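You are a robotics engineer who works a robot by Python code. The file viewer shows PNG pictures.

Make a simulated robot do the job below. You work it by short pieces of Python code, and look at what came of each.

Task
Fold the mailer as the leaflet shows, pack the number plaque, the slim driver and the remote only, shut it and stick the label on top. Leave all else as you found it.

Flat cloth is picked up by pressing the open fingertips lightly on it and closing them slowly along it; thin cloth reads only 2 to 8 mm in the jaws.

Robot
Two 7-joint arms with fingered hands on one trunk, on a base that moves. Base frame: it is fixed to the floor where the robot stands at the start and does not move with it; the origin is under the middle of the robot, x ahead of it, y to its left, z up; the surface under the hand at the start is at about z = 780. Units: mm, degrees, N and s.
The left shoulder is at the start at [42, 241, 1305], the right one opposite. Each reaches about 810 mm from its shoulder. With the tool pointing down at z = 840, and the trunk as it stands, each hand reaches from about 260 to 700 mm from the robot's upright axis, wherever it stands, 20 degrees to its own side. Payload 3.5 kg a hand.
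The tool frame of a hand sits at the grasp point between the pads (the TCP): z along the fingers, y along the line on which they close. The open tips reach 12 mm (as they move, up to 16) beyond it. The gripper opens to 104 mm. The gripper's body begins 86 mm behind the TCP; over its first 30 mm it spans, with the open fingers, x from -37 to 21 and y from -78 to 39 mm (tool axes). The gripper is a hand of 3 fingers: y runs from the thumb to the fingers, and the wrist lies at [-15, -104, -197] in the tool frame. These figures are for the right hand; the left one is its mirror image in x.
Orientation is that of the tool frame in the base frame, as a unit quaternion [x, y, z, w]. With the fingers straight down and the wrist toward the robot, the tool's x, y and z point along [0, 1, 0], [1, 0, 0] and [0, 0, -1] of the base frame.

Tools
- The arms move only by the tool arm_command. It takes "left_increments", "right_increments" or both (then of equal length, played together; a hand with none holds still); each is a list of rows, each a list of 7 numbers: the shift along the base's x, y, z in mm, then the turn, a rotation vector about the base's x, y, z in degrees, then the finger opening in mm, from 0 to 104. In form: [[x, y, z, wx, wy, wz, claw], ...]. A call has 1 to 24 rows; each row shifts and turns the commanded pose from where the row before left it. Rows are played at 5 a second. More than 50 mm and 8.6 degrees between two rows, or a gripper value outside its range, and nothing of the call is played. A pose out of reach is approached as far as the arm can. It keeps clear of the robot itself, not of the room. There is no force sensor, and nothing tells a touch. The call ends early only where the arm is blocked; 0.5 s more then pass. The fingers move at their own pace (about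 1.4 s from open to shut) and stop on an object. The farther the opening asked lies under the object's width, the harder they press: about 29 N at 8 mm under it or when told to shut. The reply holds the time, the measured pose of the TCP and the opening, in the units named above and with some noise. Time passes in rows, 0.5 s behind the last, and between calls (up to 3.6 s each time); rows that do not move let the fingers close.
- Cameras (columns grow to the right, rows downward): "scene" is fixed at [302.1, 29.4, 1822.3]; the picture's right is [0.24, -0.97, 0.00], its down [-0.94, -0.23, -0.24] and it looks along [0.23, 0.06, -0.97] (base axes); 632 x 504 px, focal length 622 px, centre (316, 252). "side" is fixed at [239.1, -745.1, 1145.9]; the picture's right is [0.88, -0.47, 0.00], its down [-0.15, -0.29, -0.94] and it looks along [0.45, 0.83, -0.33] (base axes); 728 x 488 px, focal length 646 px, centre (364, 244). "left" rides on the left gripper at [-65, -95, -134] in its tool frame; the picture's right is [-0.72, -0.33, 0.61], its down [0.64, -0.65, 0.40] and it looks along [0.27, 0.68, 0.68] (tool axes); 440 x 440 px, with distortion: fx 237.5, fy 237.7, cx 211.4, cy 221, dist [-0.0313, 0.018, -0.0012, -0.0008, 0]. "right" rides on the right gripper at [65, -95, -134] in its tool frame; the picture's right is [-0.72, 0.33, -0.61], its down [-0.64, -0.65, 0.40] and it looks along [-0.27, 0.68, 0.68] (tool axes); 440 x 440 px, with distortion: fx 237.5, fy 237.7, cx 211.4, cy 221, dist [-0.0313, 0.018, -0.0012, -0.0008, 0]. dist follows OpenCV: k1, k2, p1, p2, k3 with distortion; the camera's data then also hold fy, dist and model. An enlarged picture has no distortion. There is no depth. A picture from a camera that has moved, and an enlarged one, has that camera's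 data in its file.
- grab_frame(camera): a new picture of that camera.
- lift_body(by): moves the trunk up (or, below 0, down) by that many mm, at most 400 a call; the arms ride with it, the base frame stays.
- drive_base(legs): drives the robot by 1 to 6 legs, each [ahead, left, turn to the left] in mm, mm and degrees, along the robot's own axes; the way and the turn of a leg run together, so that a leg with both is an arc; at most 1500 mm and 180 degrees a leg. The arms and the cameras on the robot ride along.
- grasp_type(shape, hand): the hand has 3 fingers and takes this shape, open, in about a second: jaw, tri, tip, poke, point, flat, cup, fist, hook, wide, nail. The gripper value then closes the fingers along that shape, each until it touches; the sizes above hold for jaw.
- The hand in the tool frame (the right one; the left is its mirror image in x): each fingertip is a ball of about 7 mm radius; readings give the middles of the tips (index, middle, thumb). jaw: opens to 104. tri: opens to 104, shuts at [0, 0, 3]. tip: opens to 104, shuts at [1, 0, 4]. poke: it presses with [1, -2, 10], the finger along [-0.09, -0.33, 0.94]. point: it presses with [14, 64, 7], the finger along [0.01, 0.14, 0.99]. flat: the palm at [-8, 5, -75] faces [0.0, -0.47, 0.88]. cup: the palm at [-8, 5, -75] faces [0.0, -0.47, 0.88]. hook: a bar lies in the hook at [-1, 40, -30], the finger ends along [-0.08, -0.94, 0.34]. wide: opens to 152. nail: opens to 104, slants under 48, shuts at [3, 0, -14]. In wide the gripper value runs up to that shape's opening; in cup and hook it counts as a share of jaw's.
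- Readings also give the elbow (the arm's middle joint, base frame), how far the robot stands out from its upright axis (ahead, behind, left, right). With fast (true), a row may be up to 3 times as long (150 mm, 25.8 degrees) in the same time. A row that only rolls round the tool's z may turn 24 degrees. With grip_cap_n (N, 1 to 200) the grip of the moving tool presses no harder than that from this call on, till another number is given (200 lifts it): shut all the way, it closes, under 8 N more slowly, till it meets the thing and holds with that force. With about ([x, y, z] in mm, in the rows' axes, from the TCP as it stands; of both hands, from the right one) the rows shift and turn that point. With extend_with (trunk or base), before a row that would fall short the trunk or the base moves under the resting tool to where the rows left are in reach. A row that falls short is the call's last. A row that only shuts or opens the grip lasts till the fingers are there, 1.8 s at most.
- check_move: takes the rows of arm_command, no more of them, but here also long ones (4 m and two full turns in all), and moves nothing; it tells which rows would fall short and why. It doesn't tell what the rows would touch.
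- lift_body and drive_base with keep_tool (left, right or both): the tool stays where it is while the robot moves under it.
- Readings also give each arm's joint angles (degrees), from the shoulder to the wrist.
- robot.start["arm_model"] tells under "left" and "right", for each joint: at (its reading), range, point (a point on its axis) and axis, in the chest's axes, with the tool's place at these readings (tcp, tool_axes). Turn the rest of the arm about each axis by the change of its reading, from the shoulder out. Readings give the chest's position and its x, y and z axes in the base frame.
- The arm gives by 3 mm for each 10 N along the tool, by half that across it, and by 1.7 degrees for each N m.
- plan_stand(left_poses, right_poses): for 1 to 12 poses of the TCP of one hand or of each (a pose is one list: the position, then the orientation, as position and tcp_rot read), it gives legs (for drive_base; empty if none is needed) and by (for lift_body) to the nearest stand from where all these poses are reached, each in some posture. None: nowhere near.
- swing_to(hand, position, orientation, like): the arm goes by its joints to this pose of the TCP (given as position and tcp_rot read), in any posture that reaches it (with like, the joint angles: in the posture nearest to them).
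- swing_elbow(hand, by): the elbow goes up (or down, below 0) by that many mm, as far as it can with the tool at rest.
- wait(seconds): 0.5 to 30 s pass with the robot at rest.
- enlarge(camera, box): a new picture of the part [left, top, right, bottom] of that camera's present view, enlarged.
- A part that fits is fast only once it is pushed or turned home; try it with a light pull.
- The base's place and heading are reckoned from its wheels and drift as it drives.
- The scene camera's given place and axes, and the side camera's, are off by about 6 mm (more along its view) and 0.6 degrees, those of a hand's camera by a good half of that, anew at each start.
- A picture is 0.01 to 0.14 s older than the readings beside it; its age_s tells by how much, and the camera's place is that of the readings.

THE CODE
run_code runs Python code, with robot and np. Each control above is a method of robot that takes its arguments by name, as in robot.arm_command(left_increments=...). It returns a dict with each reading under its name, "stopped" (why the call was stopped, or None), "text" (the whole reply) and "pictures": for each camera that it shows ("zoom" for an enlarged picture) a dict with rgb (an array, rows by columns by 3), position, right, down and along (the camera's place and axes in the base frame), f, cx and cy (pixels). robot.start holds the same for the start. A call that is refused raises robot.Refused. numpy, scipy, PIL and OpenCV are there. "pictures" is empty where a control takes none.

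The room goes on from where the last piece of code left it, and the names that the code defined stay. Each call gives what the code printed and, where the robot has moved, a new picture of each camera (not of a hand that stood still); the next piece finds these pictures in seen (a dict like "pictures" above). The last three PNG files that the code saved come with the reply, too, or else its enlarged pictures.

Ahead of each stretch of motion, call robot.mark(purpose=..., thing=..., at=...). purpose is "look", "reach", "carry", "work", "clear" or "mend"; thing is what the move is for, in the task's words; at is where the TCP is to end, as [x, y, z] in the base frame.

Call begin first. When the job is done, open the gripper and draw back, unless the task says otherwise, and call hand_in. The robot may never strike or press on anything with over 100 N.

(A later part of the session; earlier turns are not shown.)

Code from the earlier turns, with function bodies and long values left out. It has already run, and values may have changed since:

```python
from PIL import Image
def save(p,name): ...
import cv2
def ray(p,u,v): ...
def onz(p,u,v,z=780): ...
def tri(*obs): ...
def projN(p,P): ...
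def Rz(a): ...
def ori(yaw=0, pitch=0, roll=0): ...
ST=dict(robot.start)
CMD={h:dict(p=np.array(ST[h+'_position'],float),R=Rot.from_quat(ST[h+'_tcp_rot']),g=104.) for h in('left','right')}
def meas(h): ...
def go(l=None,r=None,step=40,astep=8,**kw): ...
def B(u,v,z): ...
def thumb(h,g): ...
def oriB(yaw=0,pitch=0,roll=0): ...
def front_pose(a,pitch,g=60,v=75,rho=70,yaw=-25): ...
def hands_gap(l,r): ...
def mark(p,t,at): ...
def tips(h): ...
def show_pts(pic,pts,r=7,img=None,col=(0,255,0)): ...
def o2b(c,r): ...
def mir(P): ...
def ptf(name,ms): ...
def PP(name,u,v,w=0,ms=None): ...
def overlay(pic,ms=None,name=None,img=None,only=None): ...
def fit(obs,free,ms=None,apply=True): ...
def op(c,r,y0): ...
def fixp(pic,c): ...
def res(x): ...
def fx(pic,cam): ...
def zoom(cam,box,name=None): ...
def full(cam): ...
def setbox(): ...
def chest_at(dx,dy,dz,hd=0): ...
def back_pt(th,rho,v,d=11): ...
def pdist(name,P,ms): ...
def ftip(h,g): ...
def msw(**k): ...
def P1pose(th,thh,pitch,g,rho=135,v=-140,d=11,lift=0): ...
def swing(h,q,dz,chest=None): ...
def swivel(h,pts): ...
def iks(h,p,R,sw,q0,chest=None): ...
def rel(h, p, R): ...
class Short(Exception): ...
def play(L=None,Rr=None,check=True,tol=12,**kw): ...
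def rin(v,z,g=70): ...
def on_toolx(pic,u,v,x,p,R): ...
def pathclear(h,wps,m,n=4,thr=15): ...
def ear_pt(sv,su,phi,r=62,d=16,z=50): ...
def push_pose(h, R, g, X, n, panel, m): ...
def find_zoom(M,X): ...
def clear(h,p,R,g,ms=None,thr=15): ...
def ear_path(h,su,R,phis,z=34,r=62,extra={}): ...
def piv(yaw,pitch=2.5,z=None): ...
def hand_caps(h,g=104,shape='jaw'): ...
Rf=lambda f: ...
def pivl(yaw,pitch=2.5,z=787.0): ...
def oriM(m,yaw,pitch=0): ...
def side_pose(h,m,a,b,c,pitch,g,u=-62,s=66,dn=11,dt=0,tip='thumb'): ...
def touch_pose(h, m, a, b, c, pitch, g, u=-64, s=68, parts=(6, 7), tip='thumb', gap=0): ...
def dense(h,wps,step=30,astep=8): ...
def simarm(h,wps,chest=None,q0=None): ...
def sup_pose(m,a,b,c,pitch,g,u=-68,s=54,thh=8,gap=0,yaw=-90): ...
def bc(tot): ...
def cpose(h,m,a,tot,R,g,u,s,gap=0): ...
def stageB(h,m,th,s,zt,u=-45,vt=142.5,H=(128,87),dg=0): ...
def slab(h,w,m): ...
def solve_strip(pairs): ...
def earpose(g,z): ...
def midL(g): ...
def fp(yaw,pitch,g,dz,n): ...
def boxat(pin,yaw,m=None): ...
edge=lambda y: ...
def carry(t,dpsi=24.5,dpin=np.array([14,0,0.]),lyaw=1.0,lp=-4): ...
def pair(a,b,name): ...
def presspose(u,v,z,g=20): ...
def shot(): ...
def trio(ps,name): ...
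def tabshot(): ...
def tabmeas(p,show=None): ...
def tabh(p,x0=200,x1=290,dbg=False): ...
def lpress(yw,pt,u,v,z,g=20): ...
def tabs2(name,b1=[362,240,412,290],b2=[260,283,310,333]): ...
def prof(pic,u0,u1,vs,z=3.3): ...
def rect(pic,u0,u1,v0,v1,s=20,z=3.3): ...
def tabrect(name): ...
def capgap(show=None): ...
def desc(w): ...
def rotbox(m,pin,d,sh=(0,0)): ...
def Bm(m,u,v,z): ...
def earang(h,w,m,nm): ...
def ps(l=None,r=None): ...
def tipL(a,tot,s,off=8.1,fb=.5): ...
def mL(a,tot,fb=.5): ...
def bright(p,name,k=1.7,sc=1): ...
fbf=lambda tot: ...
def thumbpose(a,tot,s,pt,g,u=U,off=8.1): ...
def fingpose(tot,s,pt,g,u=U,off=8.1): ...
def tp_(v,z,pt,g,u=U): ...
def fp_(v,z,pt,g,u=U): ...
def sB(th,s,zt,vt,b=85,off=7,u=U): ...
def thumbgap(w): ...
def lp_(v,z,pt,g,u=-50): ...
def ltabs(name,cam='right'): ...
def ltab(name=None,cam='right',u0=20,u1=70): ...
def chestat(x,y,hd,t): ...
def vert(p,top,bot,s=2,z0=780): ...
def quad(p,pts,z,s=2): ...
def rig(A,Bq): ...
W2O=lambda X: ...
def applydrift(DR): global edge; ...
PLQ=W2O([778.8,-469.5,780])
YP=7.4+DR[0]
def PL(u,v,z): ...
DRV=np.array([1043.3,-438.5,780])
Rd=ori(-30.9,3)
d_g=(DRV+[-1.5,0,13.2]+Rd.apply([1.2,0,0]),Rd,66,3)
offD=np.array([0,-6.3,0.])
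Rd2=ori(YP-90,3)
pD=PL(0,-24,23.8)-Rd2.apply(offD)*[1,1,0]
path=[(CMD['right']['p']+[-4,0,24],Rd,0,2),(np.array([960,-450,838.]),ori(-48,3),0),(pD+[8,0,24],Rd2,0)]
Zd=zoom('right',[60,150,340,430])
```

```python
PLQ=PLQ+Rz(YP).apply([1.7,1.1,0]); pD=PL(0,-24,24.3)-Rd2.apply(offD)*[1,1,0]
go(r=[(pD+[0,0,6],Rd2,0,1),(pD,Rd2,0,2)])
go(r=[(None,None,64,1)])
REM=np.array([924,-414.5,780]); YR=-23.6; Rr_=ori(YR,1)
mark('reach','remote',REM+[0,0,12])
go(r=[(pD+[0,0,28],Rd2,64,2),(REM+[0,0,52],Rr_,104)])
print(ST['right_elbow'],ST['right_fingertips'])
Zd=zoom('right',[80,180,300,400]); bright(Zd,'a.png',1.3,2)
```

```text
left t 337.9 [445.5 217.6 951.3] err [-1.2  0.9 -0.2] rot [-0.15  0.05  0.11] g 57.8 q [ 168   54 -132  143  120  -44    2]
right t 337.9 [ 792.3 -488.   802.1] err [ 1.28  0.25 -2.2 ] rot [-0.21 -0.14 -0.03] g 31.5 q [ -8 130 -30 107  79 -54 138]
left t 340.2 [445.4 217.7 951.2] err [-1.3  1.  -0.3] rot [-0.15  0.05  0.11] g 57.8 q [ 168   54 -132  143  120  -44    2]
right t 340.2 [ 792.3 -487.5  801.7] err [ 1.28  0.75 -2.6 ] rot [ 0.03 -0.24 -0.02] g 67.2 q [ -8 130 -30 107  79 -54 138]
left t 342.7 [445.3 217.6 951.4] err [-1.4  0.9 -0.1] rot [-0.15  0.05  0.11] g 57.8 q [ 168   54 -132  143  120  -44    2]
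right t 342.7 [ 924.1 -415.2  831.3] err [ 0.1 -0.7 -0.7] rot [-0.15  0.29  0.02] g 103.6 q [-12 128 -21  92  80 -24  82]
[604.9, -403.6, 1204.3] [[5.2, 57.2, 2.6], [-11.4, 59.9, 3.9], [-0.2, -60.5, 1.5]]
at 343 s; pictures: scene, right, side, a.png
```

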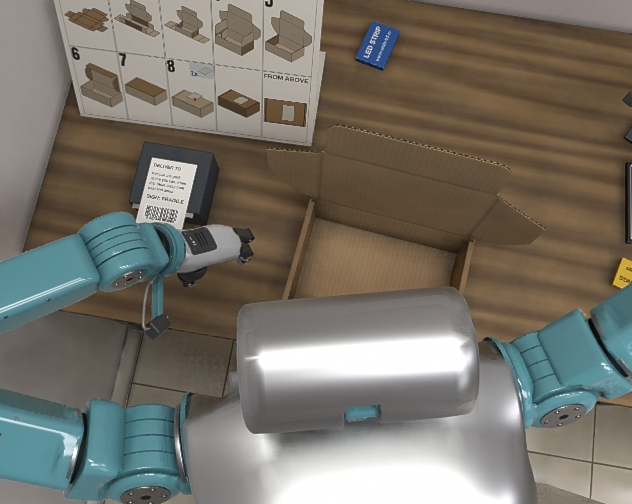

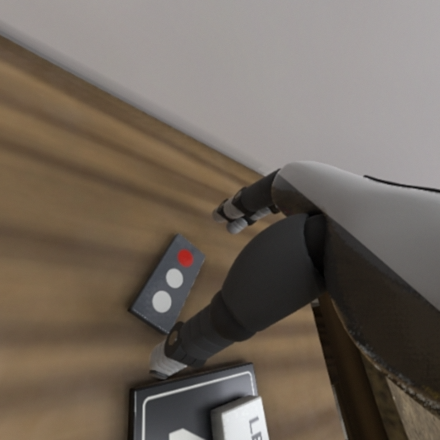

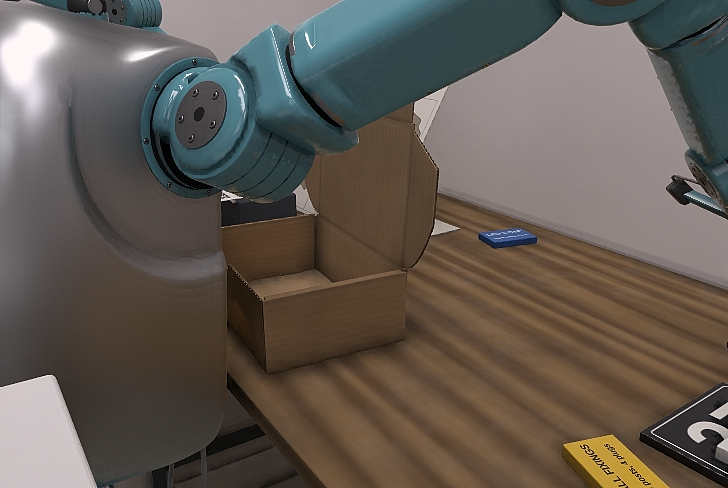

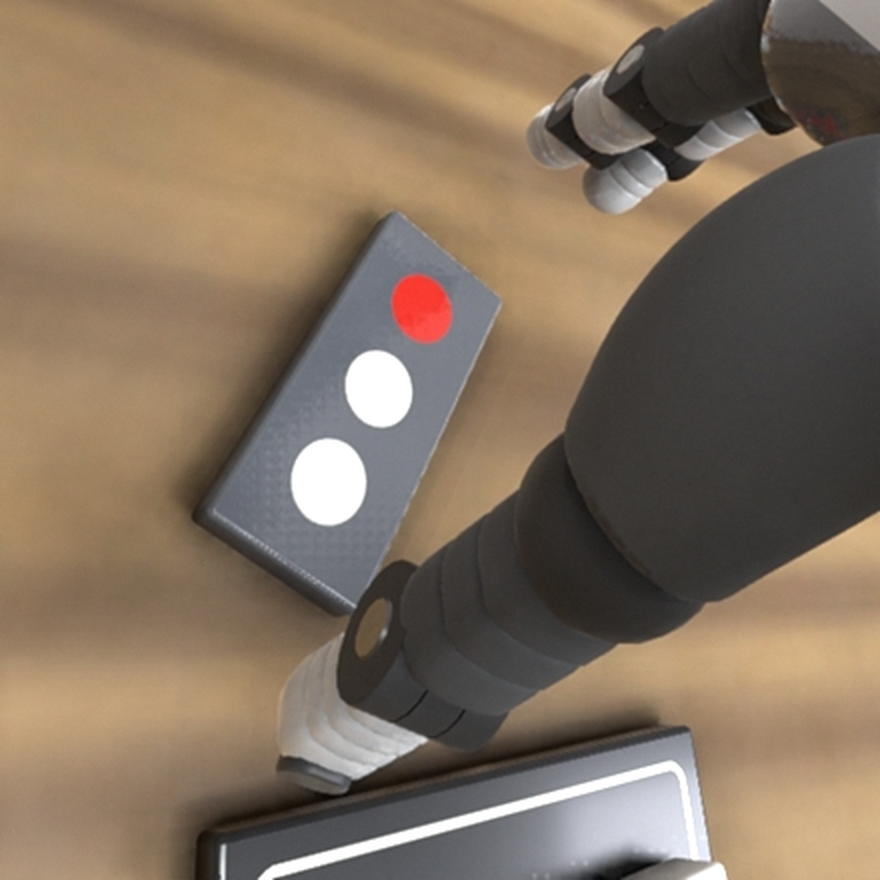

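```python
Q=quad(Zd,[(397,210),(502,301),(356,612),(207,512),(397,210)],789); c=Q[:4].mean(0); print(c)
P1=quad(Zd,[(215,828),(690,727)],789.6)
ax=Rz(YR).apply([1,0,0]); th=c-ax*60; e=(P1[1]-P1[0])/np.linalg.norm(P1[1]-P1[0]); print(th,'thumb to plaque edge',np.cross(e,th-P1[0])[2],'along',(th-P1[0])@e)
```

```text
[[971.0, -415.5], [956.1, -447.1], [884.0, -414.2], [898.0, -382.4], [971.0, -415.5]]
  len 34.9 ang -115.2
  len 79.3 ang 155.4
  len 34.7 ang 66.2
  len 80.1 ang -24.5
[ 927.27 -414.8   789.  ]
[[851.6, -392.2], [866.3, -502.0]]
  len 110.8 ang -82.4
[ 872.29 -390.78  789.  ] thumb to plaque edge 20.720080279143275 along 1.3407108455526549
at 343 s; pictures: none, as the robot has not moved
```

```python
REM=np.array([927.2,-414.8,780]); Rr_=ori(-24.5,0.7)
go(r=[(REM+[0,0.5,11.8]+Rr_.apply([1.5,0,0]),Rr_,104,3)]); go(r=[(None,None,0,1)],grip_cap_n=14)
print(ST['right_fingertips'],[np.round(t,1) for t in tips('right')])
Zd=zoom('right',[100,150,320,370]); bright(Zd,'a.png',1.2,2)
```

```text
left t 343.7 [445.3 217.6 951.4] err [-1.4  0.9 -0.1] rot [-0.15  0.05  0.11] g 57.8 q [ 168   54 -132  143  120  -44    2]
right t 343.7 [ 927.4 -411.8  792.9] err [-0.42  1.14  1.1 ] rot [-0.07  0.13  0.16] g 103.6 q [-20 124 -15  89  70 -25  91]
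left t 344.8 [445.3 217.6 951.3] err [-1.4  0.9 -0.2] rot [-0.15  0.05  0.11] g 57.8 q [ 168   54 -132  143  120  -44    2]
right t 344.8 [ 927.3 -411.7  792.4] err [-0.52  1.24  0.6 ] rot [-0.32  0.11  0.  ] g 84.4 q [-20 124 -15  89  70 -25  91]
[[5.8, 56.0, 3.5], [-11.2, 45.9, 4.1], [0.0, -47.9, 2.9]] [array([ 980.7, -429.7,  789.6]), array([ 964.5, -441. ,  789. ]), array([ 883.7, -391.9,  788.9])]
at 345 s; pictures: scene, right, side, a.png
```

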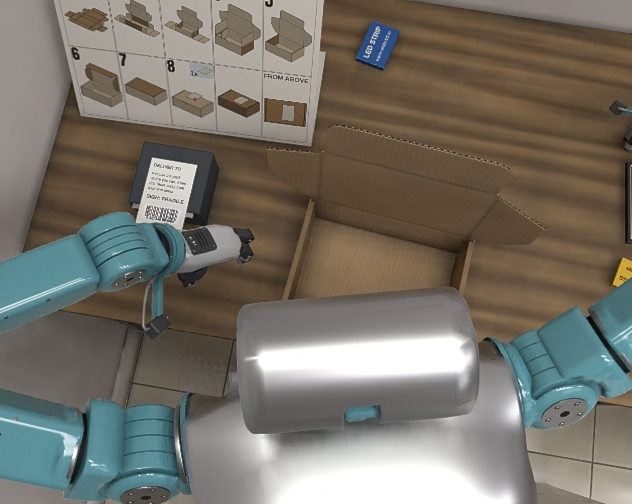

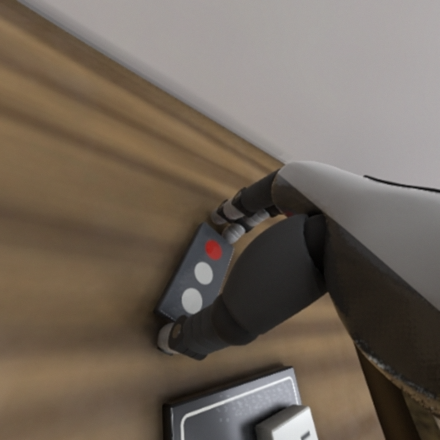

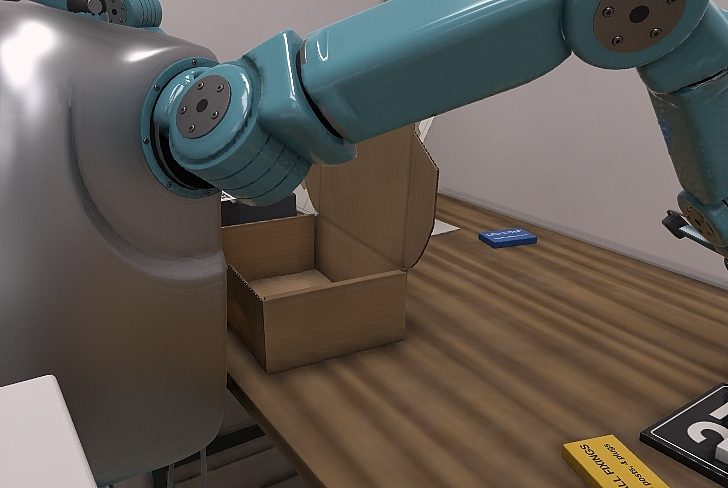

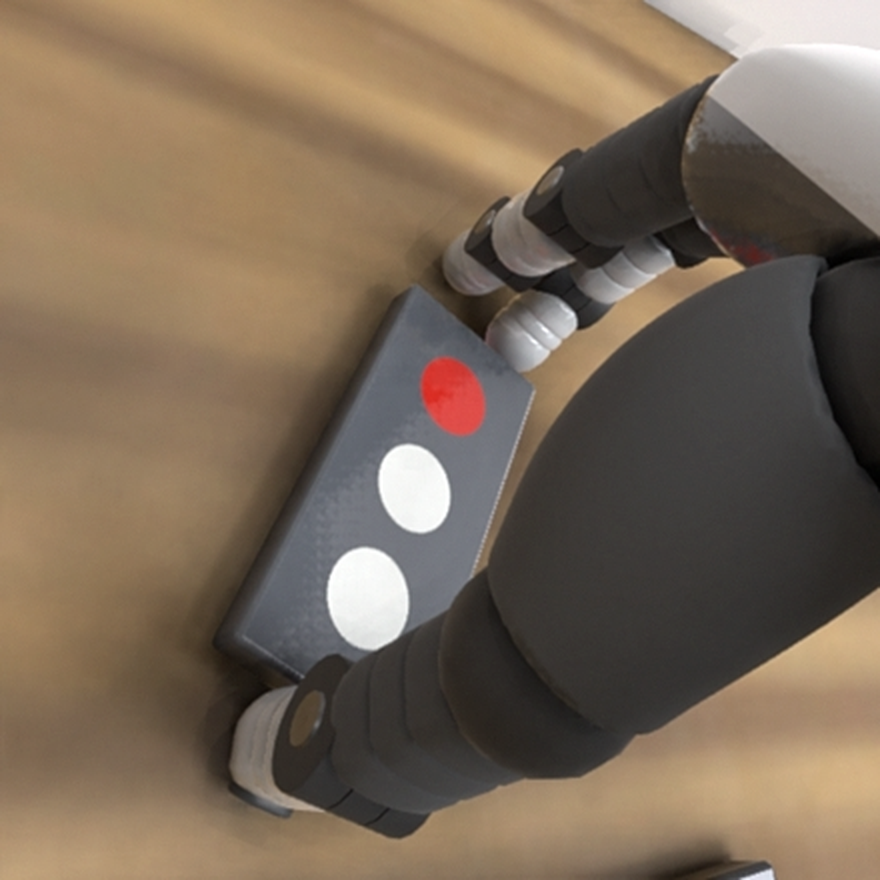

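```python
Rr2=ori(YP,0.7); pRm=PL(0,25,22.6)
mark('carry','remote: onto the number plaque, to be packed with it',pRm)
go(r=[(CMD['right']['p']+[0,0,4],Rr_,0,2),(CMD['right']['p']+[0,0,20],Rr_,0,2)])
print(ST['right_fingertips'])
Zd=zoom('right',[100,150,320,370]); bright(Zd,'a.png',1.2,2)
```

```text
left t 346.1 [445.6 217.5 951. ] err [-1.1  0.8 -0.5] rot [-0.04  0.1   0.11] g 57.8 q [ 168   54 -132  143  120  -44    2]
right t 346.1 [ 928.2 -412.8  810.5] err [ 0.38  0.14 -1.3 ] rot [-0.16  0.07  0.  ] g 82.8 q [-17 126 -17  90  75 -24  88]
[[5.8, 48.1, 5.6], [-11.2, 45.9, 4.1], [0.9, -42.8, 4.7]]
at 346 s; pictures: scene, right, side, a.png
```

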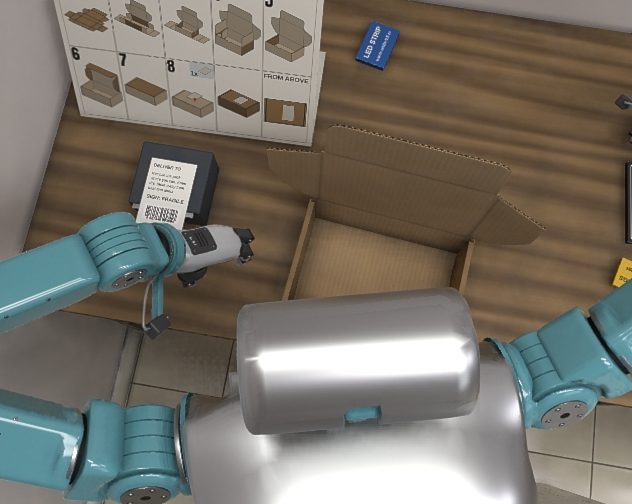

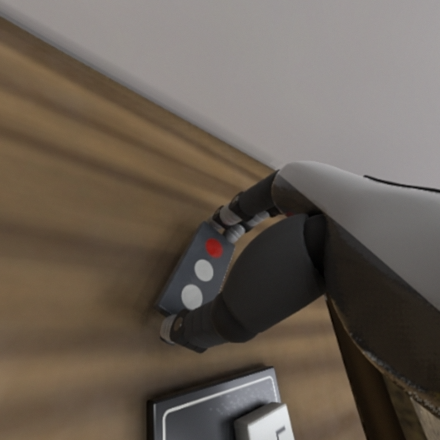

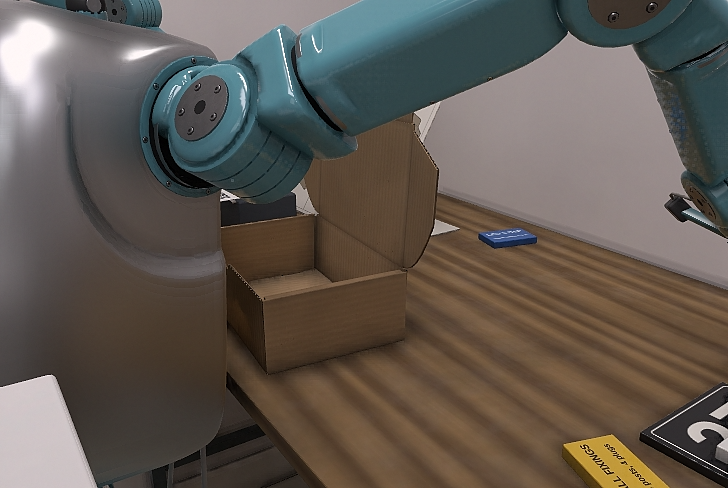

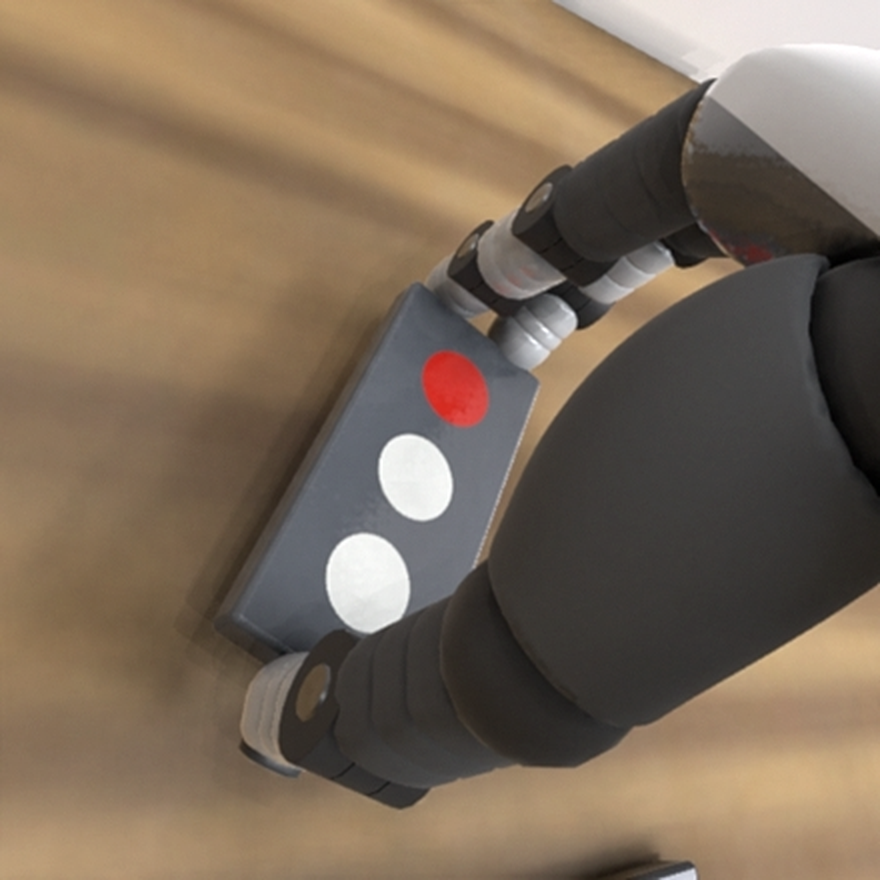

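```python
offR=np.array([-2.5,2,0.]); pRm=PL(0,25.5,24.6)-Rr2.apply(offR)*[1,1,0]
go(r=[(np.array([880,-418,832.]),ori(-15,0.7),0,2),(pRm+[3,0,20],Rr2,0,3)])
Zd=zoom('right',[80,160,340,420]); bright(Zd,'a.png',1.3,2); print(ST['right_fingertips'])
Fr=full('right'); img=np.ascontiguousarray(Fr['rgb']).astype(np.uint8).copy()
def drawq(img,pic,pts,col):
    for i in range(len(pts)):
        P=np.linspace(pts[i],pts[(i+1)%len(pts)],10); u,v,d=projN(pic,P)
        for j in range(9): cv2.line(img,(int(u[j]*8),int(v[j]*8)),(int(u[j+1]*8),int(v[j+1]*8)),col,1,cv2.LINE_AA,3)
drawq(img,Fr,[PL(a*74,b*54.4,9.6) for a,b in((-1,-1),(1,-1),(1,1),(-1,1))],(0,255,0)); drawq(img,Fr,[PL(a*54.5,-24+b*21,22.6) for a,b in((-1,-1),(1,-1),(1,1),(-1,1))],(255,0,0))
Image.fromarray(img).resize((880,880),Image.LANCZOS).save('b.png')
```

```text
left t 347.7 [445.5 217.6 951.2] err [-1.2  0.9 -0.3] rot [-0.15  0.05  0.11] g 57.8 q [ 168   54 -132  143  120  -44    2]
right t 347.7 [ 782.7 -430.8  823.3] err [-0.82  0.07 -1.3 ] rot [ 0.19 -0.02 -0.05] g 83.3 q [ 26 129 -62 114  47   1  75]
[[5.8, 48.1, 5.6], [-11.2, 45.9, 4.1], [-0.2, -43.5, 3.8]]
at 348 s; pictures: scene, right, side, a.png, b.png
```

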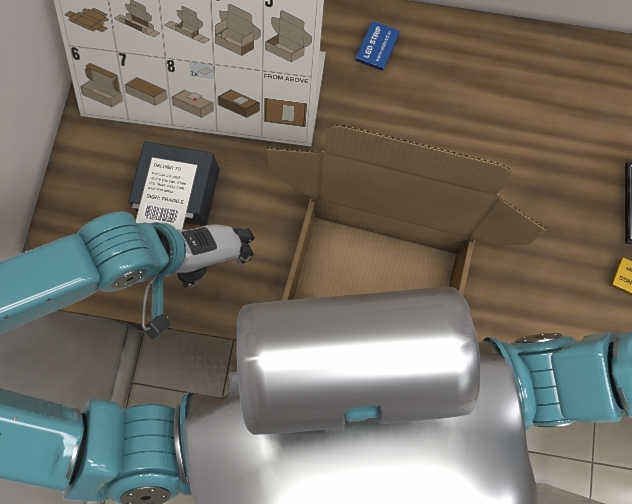

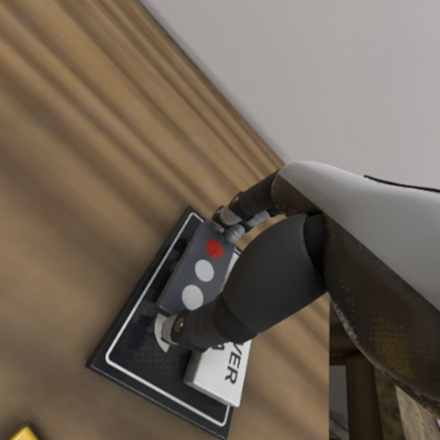

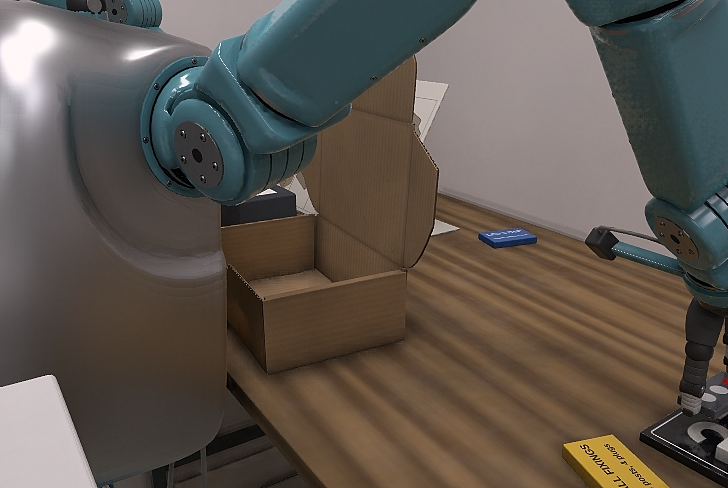

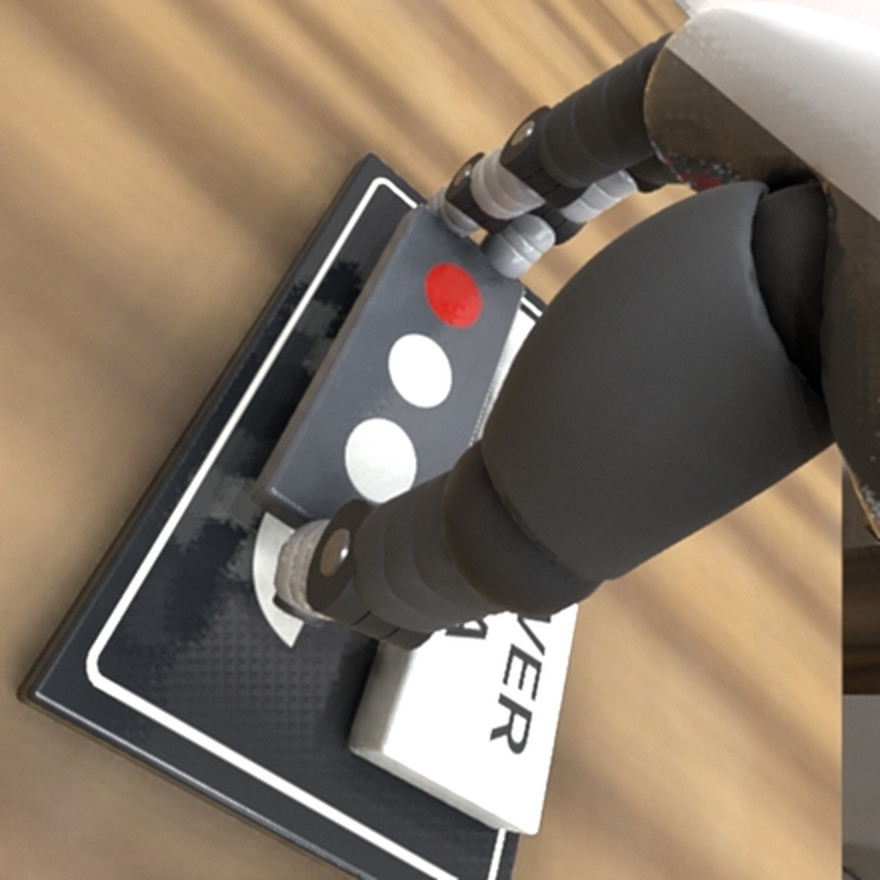

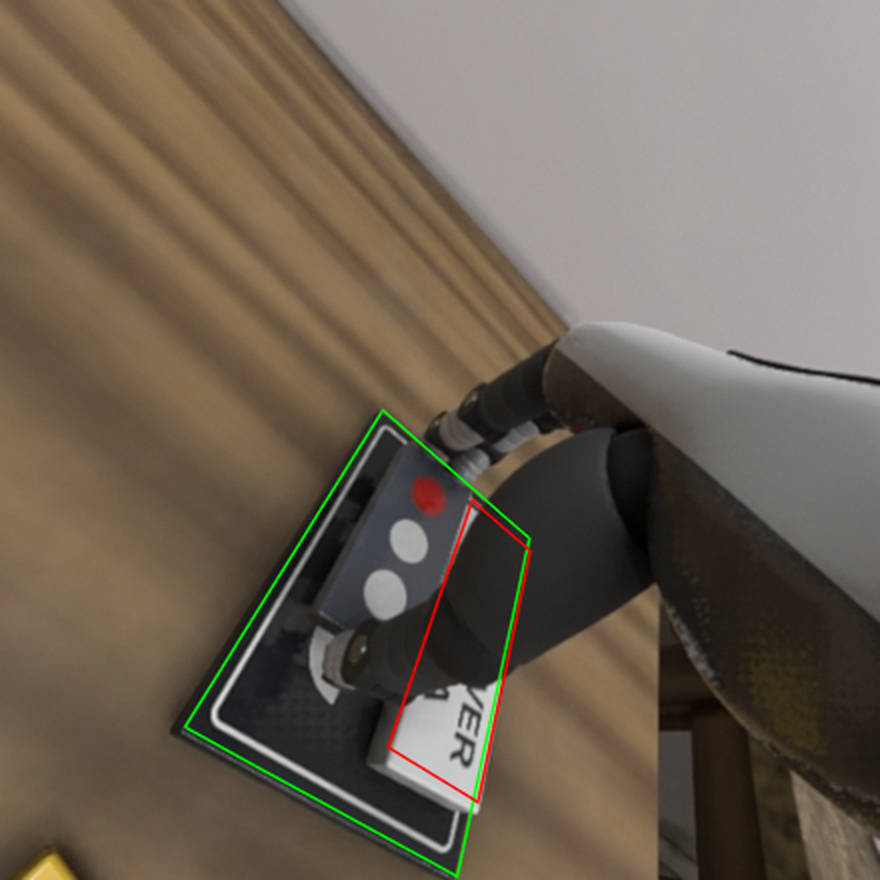

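```python
go(r=[(pRm+[0,0,5],Rr2,0,1),(pRm,Rr2,0,2)])
go(r=[(None,None,102,1)])
Rp=ori(90+YP,0.8); hov=(PL(0,0,52),Rp,136)
mark('reach','number plaque, with the driver and the remote on it',PL(0,0,10))
go(r=[(pRm+[0,0,22],Rr2,104,2),(PL(0,12,58),ori(YP+45,0.8),136),hov],grip_cap_n=200)
print(ST['right_elbow'],ST['right_fingertips'])
Zd=zoom('right',[60,140,360,440]); bright(Zd,'a.png',1.3,2); Zs=zoom('side',[600,350,728,488]); save(Zs,'b.png')
```

```text
left t 348.6 [445.5 217.5 951.3] err [-1.2  0.8 -0.2] rot [-0.15  0.05  0.11] g 57.8 q [ 168   54 -132  143  120  -44    2]
right t 348.6 [ 782.5 -431.   803.9] err [ 1.98 -0.13 -0.7 ] rot [ 0.36 -0.   -0.21] g 83.3 q [ 30 125 -65 114  45  -2  73]
left t 350.3 [445.4 217.6 951.3] err [-1.3  0.9 -0.2] rot [-0.15  0.05  0.11] g 57.8 q [ 168   54 -132  143  120  -44    2]
right t 350.3 [ 782.3 -430.6  803.7] err [ 1.78  0.27 -0.9 ] rot [ 0.36 -0.   -0.21] g 102.6 q [ 30 125 -65 114  45  -2  73]
left t 353.6 [445.3 217.5 951.4] err [-1.4  0.8 -0.1] rot [-0.15  0.05  0.11] g 57.8 q [ 168   54 -132  143  120  -44    2]
right t 353.6 [ 787.1 -459.   831.7] err [ 0.51 -0.72 -0.3 ] rot [ 0.12 -0.05 -0.14] g 136.6 q [-12 114 -30  59  -1  83  48]
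[591.3, -453.1, 1142.6] [[5.9, 74.1, -7.9], [-11.2, 75.2, -6.2], [-0.5, -75.9, -8.0]]
at 354 s; pictures: scene, right, side, a.png, b.png
```

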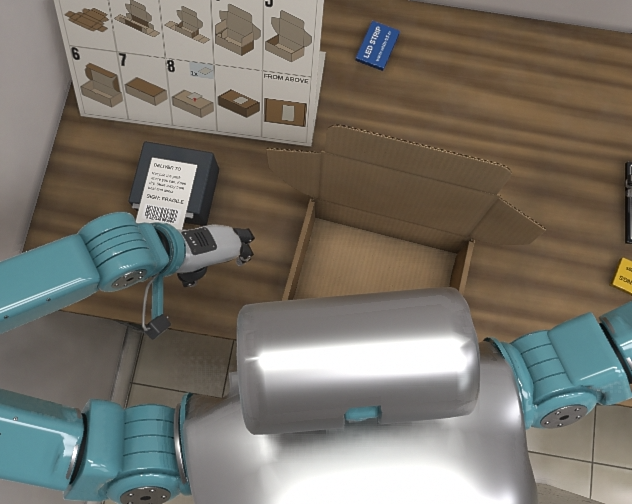

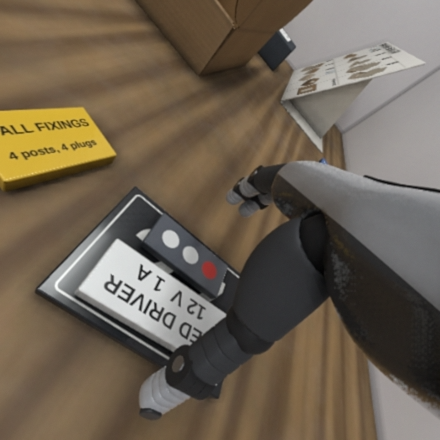

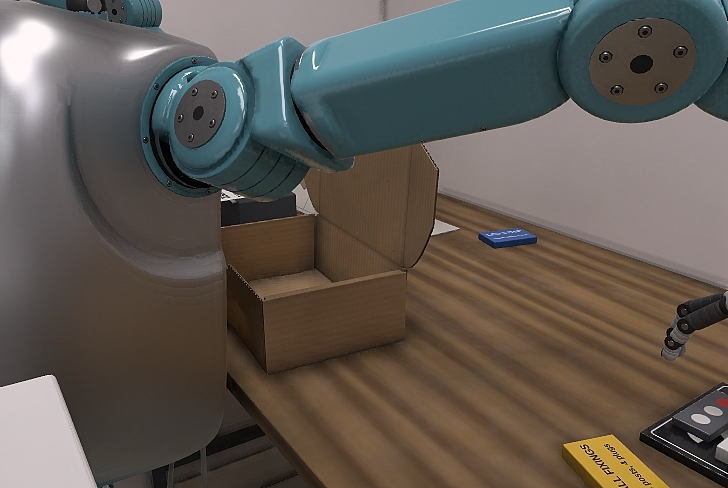

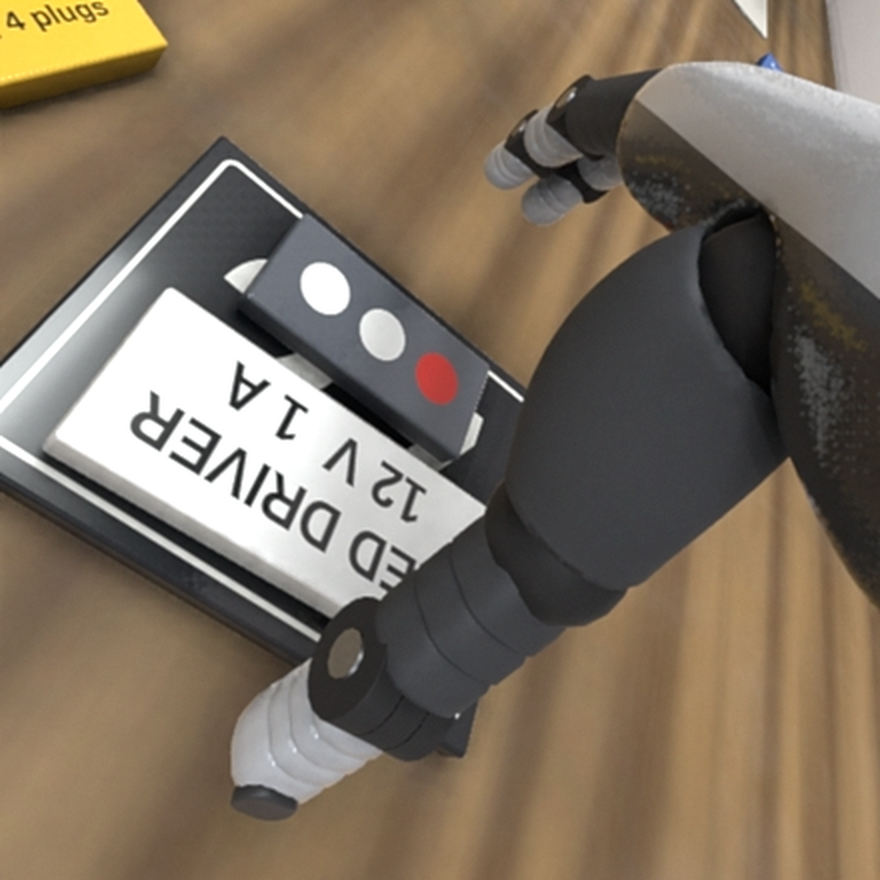

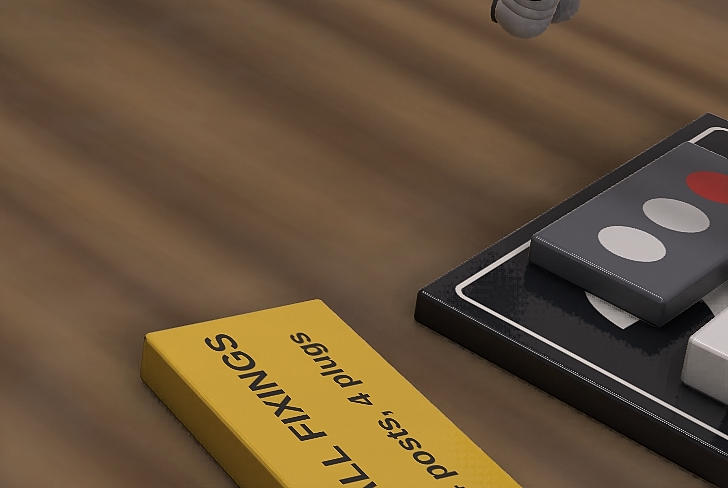

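```python
for uv in((222,137),(0,365),(300,213),(525,390),(0,478),(300,655),(463,750)):
    X=onz(Zd,uv[0]/2,uv[1]/2,789.6); print(uv,np.round(Rz(-YP).apply(X-PLQ),1))
for uv in((170,288),(45,443),(330,612)):
    X=onz(Zd,uv[0]/2,uv[1]/2,802.6); print('drv',uv,np.round(Rz(-YP).apply(X-PLQ),1))
for uv in((307,211),(243,292),(488,372),(458,457)):
    X=onz(Zd,uv[0]/2,uv[1]/2,798.6); print('rem',uv,np.round(Rz(-YP).apply(X-PLQ),1))
Fr=full('right'); print([np.round(Rz(-YP).apply(onz(Fr,*uv,789.6)-PLQ),1) for uv in((136,187),(36,289))])
```

```text
(222, 137) [-75.8  52.6   9.6]
(0, 365) [-75.7 -37.2   9.6]
(300, 213) [-42.9  49.2   9.6]
(525, 390) [59.3 52.8  9.6]
(0, 478) [-60.4 -55.3   9.6]
(300, 655) [ 18.  -54.5   9.6]
(463, 750) [ 71.7 -53.7   9.6]
drv (170, 288) [-59.2  -5.7  22.6]
drv (45, 443) [-58.5 -48.9  22.6]
drv (330, 612) [ 14.4 -46.9  22.6]
rem (307, 211) [-42.8  44.1  18.6]
rem (243, 292) [-44.    8.3  18.6]
rem (488, 372) [36.4 40.9 18.6]
rem (458, 457) [36.   8.4 18.6]
[array([-75.1,  52.9,   9.6]), array([-75.9, -55.3,   9.6])]
at 354 s; pictures: none, as the robot has not moved
```

```python
PLQ=PLQ+Rz(YP).apply([-1.9,-1.1,0])
go(r=[(PL(-2,0.5,11.8),Rp,128,3)]); print([np.round(t,1) for t in tips('right')])
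go(r=[(None,None,0,1)])
print(ST['right_fingertips'],[np.round(Rz(-YP).apply(t-PLQ),1) for t in tips('right')])
Zd=zoom('right',[60,140,360,440]); bright(Zd,'a.png',1.3,2); Zs=zoom('side',[620,370,728,460]); bright(Zs,'b.png',1.5)
```

```text
left t 354.7 [445.4 217.6 951.3] err [-1.3  0.9 -0.2] rot [-0.15  0.05  0.11] g 57.8 q [ 168   54 -132  143  120  -44    2]
right t 354.7 [ 782.1 -459.7  791.5] err [-0.72 -0.26 -0.3 ] rot [ 0.13 -0.16 -0.5 ] g 127.2 q [-18 110 -25  58  -2  79  47]
[array([ 766.7, -393.3,  796.5]), array([ 783.8, -389.8,  796. ]), array([ 791.1, -524.7,  793.9])]
left t 356.6 [445.  218.2 951.2] err [-1.7  1.5 -0.3] rot [-0.15  0.05  0.11] g 57.8 q [ 168   54 -132  143  120  -44    2]
right t 356.6 [ 783.4 -458.6  792.6] err [0.58 0.84 0.8 ] rot [-0.1  -0.18 -0.14] g 100.5 q [-18 110 -25  58  -2  79  47]
[[6.5, 56.8, 2.6], [-11.2, 57.0, 3.9], [0.5, -62.0, 1.1]] [array([-7.7, 58.1, 10.7]), array([10. , 58.3,  9.4]), array([ -2. , -60.7,  10.8])]
at 357 s; pictures: scene, right, side, a.png, b.png
```

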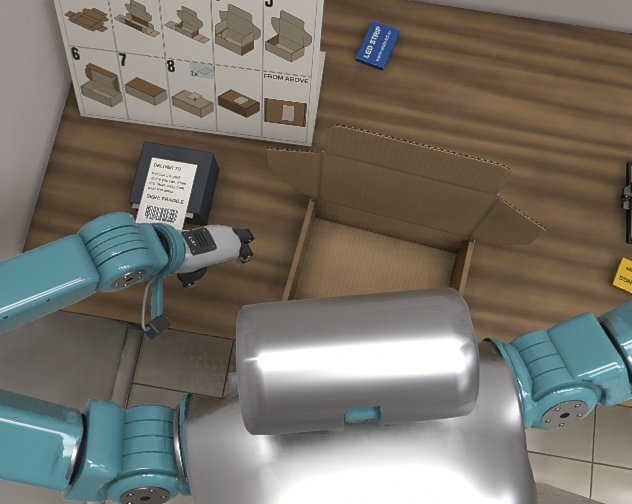

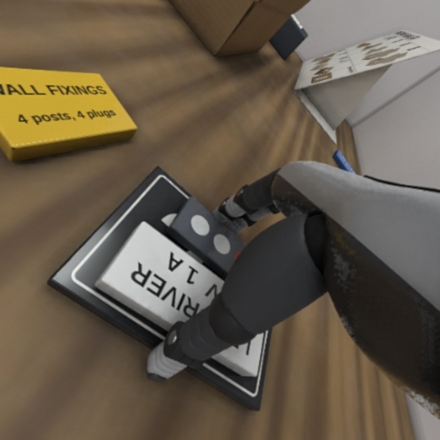

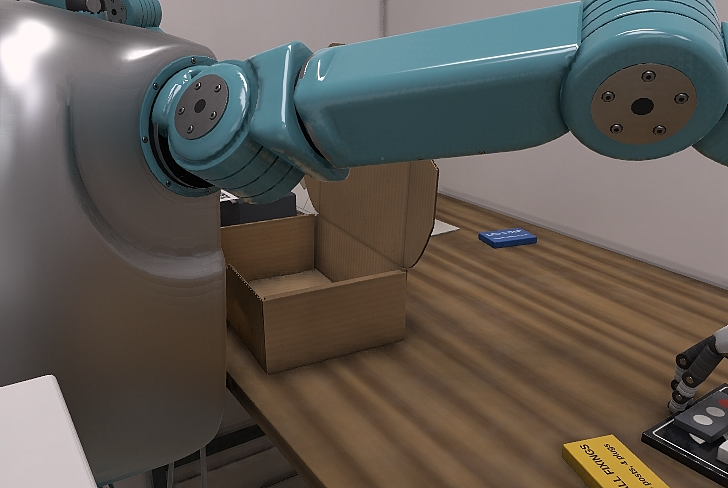

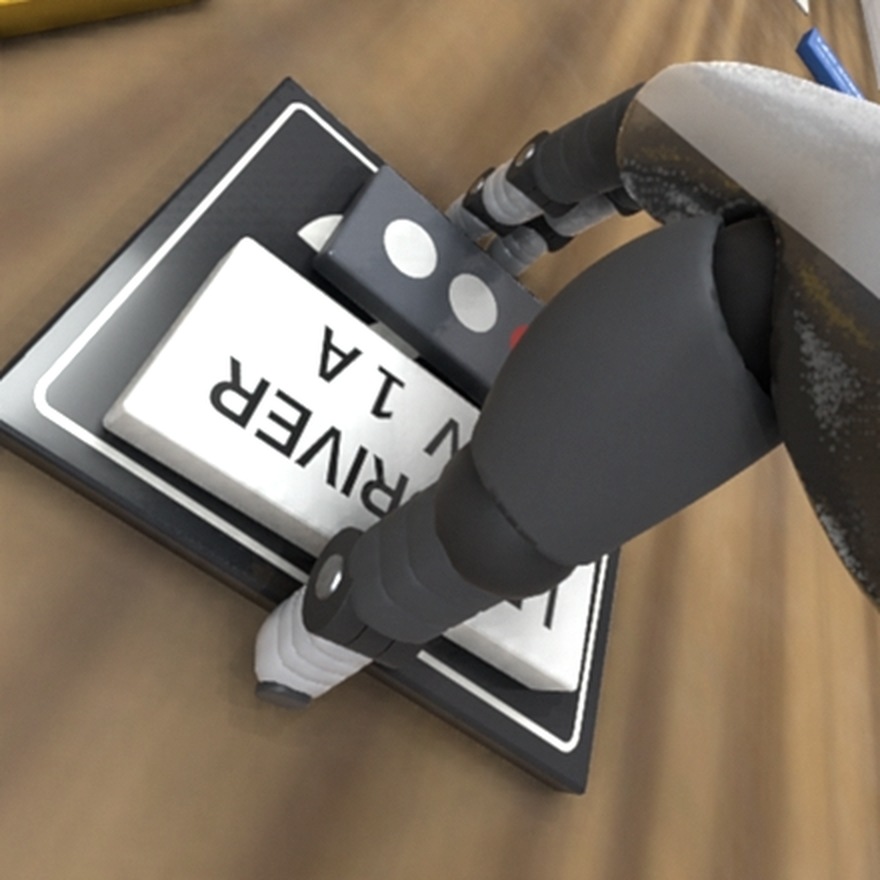

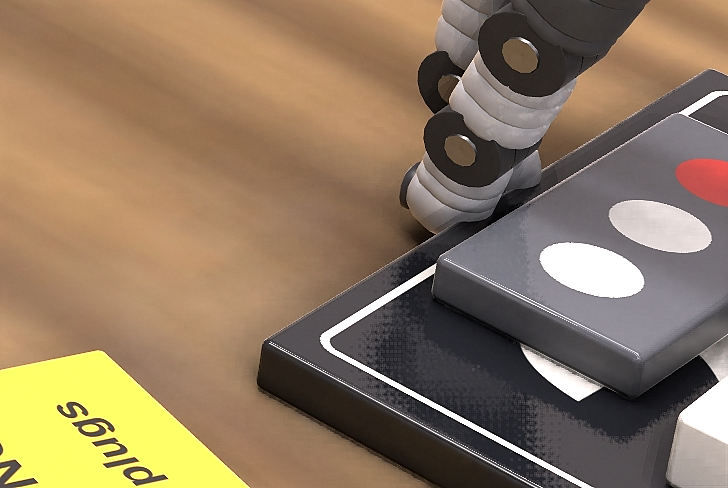

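```python
mark('carry','number plaque with the slim driver and the remote: into the mailer',B(0,0,16))
go(r=[(CMD['right']['p']+[0,0,6],Rp,0,2),(CMD['right']['p']+[0,0,20],Rp,0,2)])
print(ST['right_fingertips'])
Zd2=zoom('right',[60,140,360,440]); bright(Zd2,'a.png',1.3,2); Zs=zoom('side',[620,350,728,460]); bright(Zs,'b.png',1.5)
```

```text
left t 357.8 [445.5 217.5 951.4] err [-1.2  0.8 -0.1] rot [-0.15  0.05  0.11] g 57.8 q [ 168   54 -132  143  120  -44    2]
right t 357.8 [ 783.5 -460.4  811. ] err [ 0.68 -0.96 -0.8 ] rot [ 0.01 -0.06 -0.38] g 86.8 q [-13 112 -29  60  -2  81  47]
[[6.5, 43.4, 6.1], [-11.0, 46.2, 3.2], [-0.2, -41.3, 5.2]]
at 359 s; pictures: scene, right, side, a.png, b.png
```

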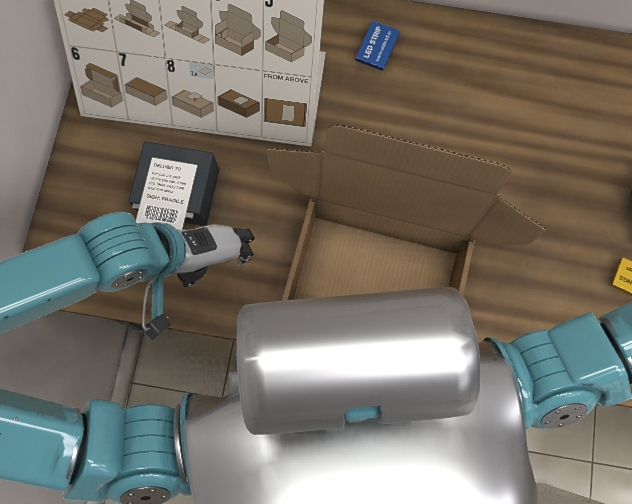

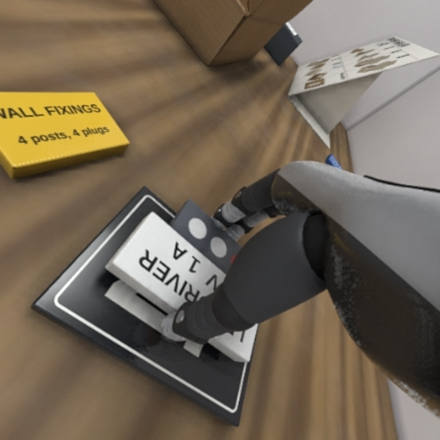

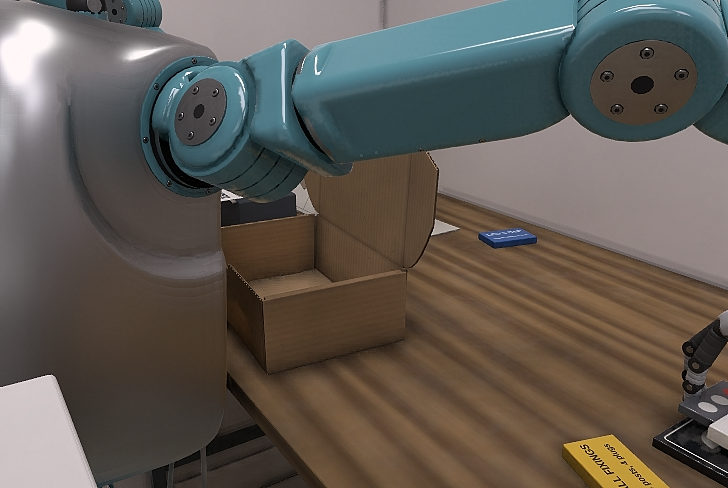

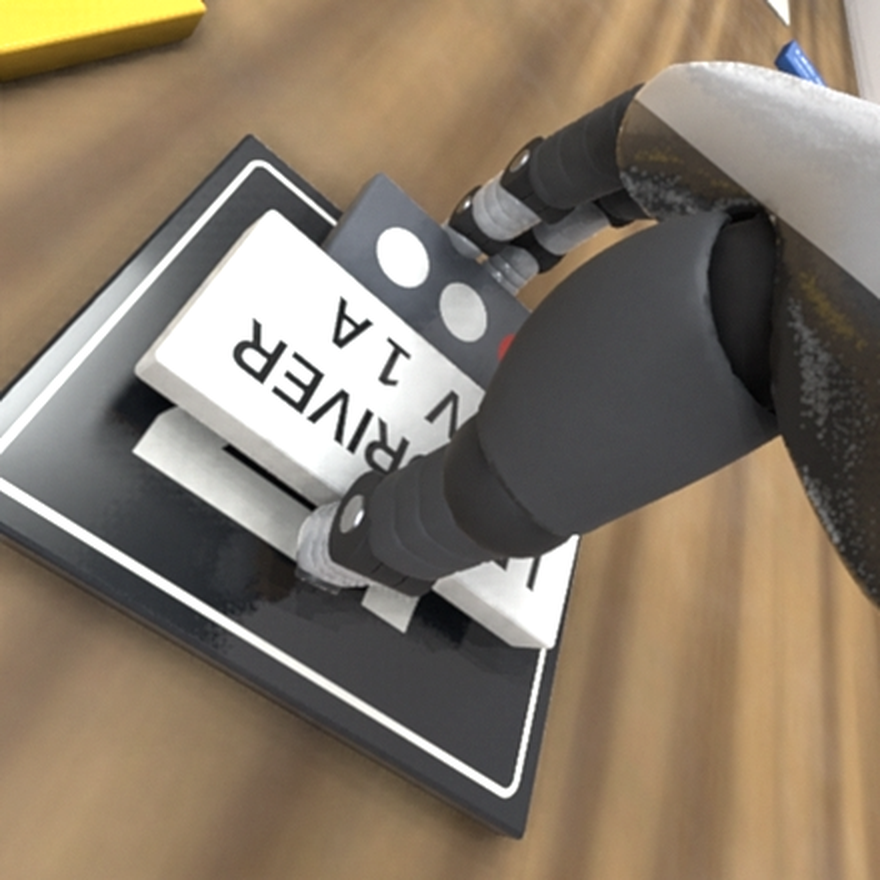

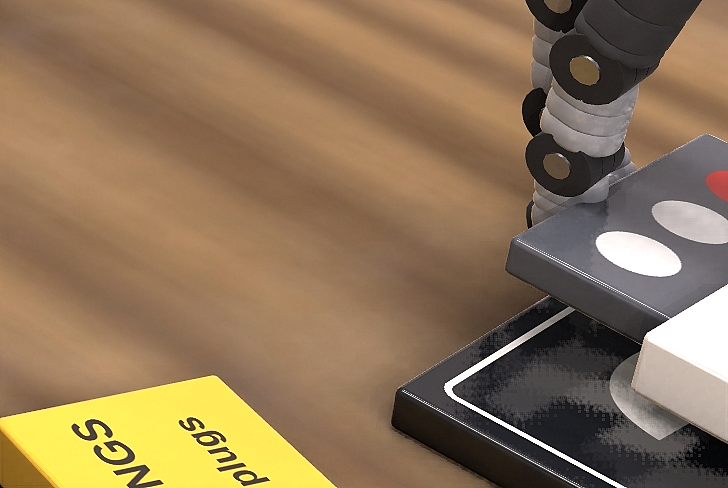

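```python
def loc(X): return np.round(Rz(-YP).apply(X-PLQ),1)
for nm,a,b in(('rem near-left',(513,238),(381,174)),('drv near-left',(645,335),(273,210)),('plq near-left',(403,388),(250,135))):
    X,e=tri((Zs,*a),(Zd2,b[0]/2,b[1]/2)); print(nm,loc(X),e)
for uv in((250,135),(0,395),(0,528),(522,828),(578,540)): print(uv,loc(onz(Zd2,uv[0]/2,uv[1]/2,789.6)))
print([loc(t) for t in tips('right')])
Zs2=zoom('side',[680,390,728,440]); bright(Zs2,'a.png',1.5)
```

```text
rem near-left [-38.5  41.4  33.6] [0.4, 0.4]
drv near-left [-55.6   5.4  37.5] [0.2, 0.2]
plq near-left [-70.7  42.7   9.8] [0.2, 0.2]
(250, 135) [-70.7  42.7   9.6]
(0, 395) [-72.3 -48.1   9.6]
(0, 528) [-57.  -66.2   9.6]
(522, 828) [ 76.2 -66.    9.6]
(578, 540) [77.2  3.5  9.6]
[array([-7.7, 43. , 25.5]), array([ 9.8, 45.6, 28.5]), array([ -1.5, -41.8,  25.2])]
at 361 s; pictures: a.png
```

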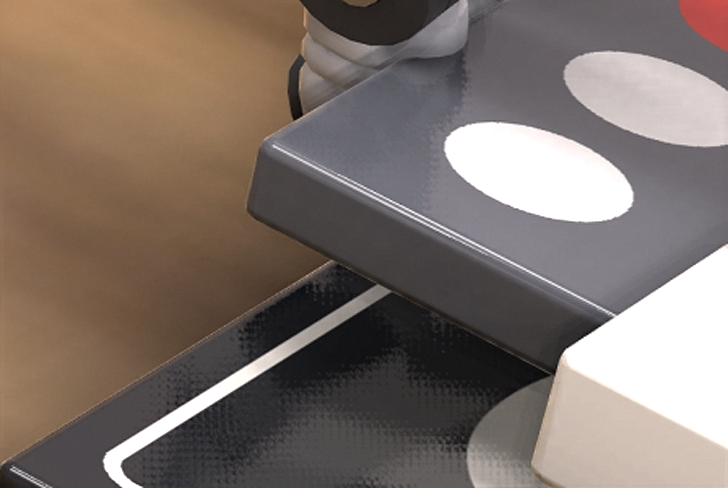

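```python
def onplane_tool(pic,uv,xt,pose):
    p,R=pose; o,d=ray(pic,*uv); o=R.inv().apply(o-p); d=R.inv().apply(d); return np.round(o+d*(xt-o[0])/d[0],1)
pose_g=(np.array([783.4,-458.6,792.6]),Rp)
print('grasp: thumb pin',onplane_tool(Zd,(330/2,578/2),8.5,pose_g),'tip (0.5,-62,1.1)')
print('grasp: index pin',onplane_tool(Zd,(477/2,190/2),13.5,pose_g),'tip (6.5,56.8,2.6)')
pose_n=meas('right')
print('now: thumb pin',onplane_tool(Zd2,(351/2,515/2),8.5,pose_n),ST['right_fingertips'][2])
print('now: index pin',onplane_tool(Zd2,(464/2,202/2),13.5,pose_n),ST['right_fingertips'][0])
save(zoom('right',[140,290,220,370]),'a.png')
```

```text
grasp: thumb pin [  8.5 -54.1 -12.7] tip (0.5,-62,1.1)
grasp: index pin [13.5 53.7 -9.9] tip (6.5,56.8,2.6)
now: thumb pin [  8.5 -41.7 -10.8] [-0.2, -41.3, 5.2]
now: index pin [13.5 52.  -5.1] [6.5, 43.4, 6.1]
at 363 s; pictures: a.png
```

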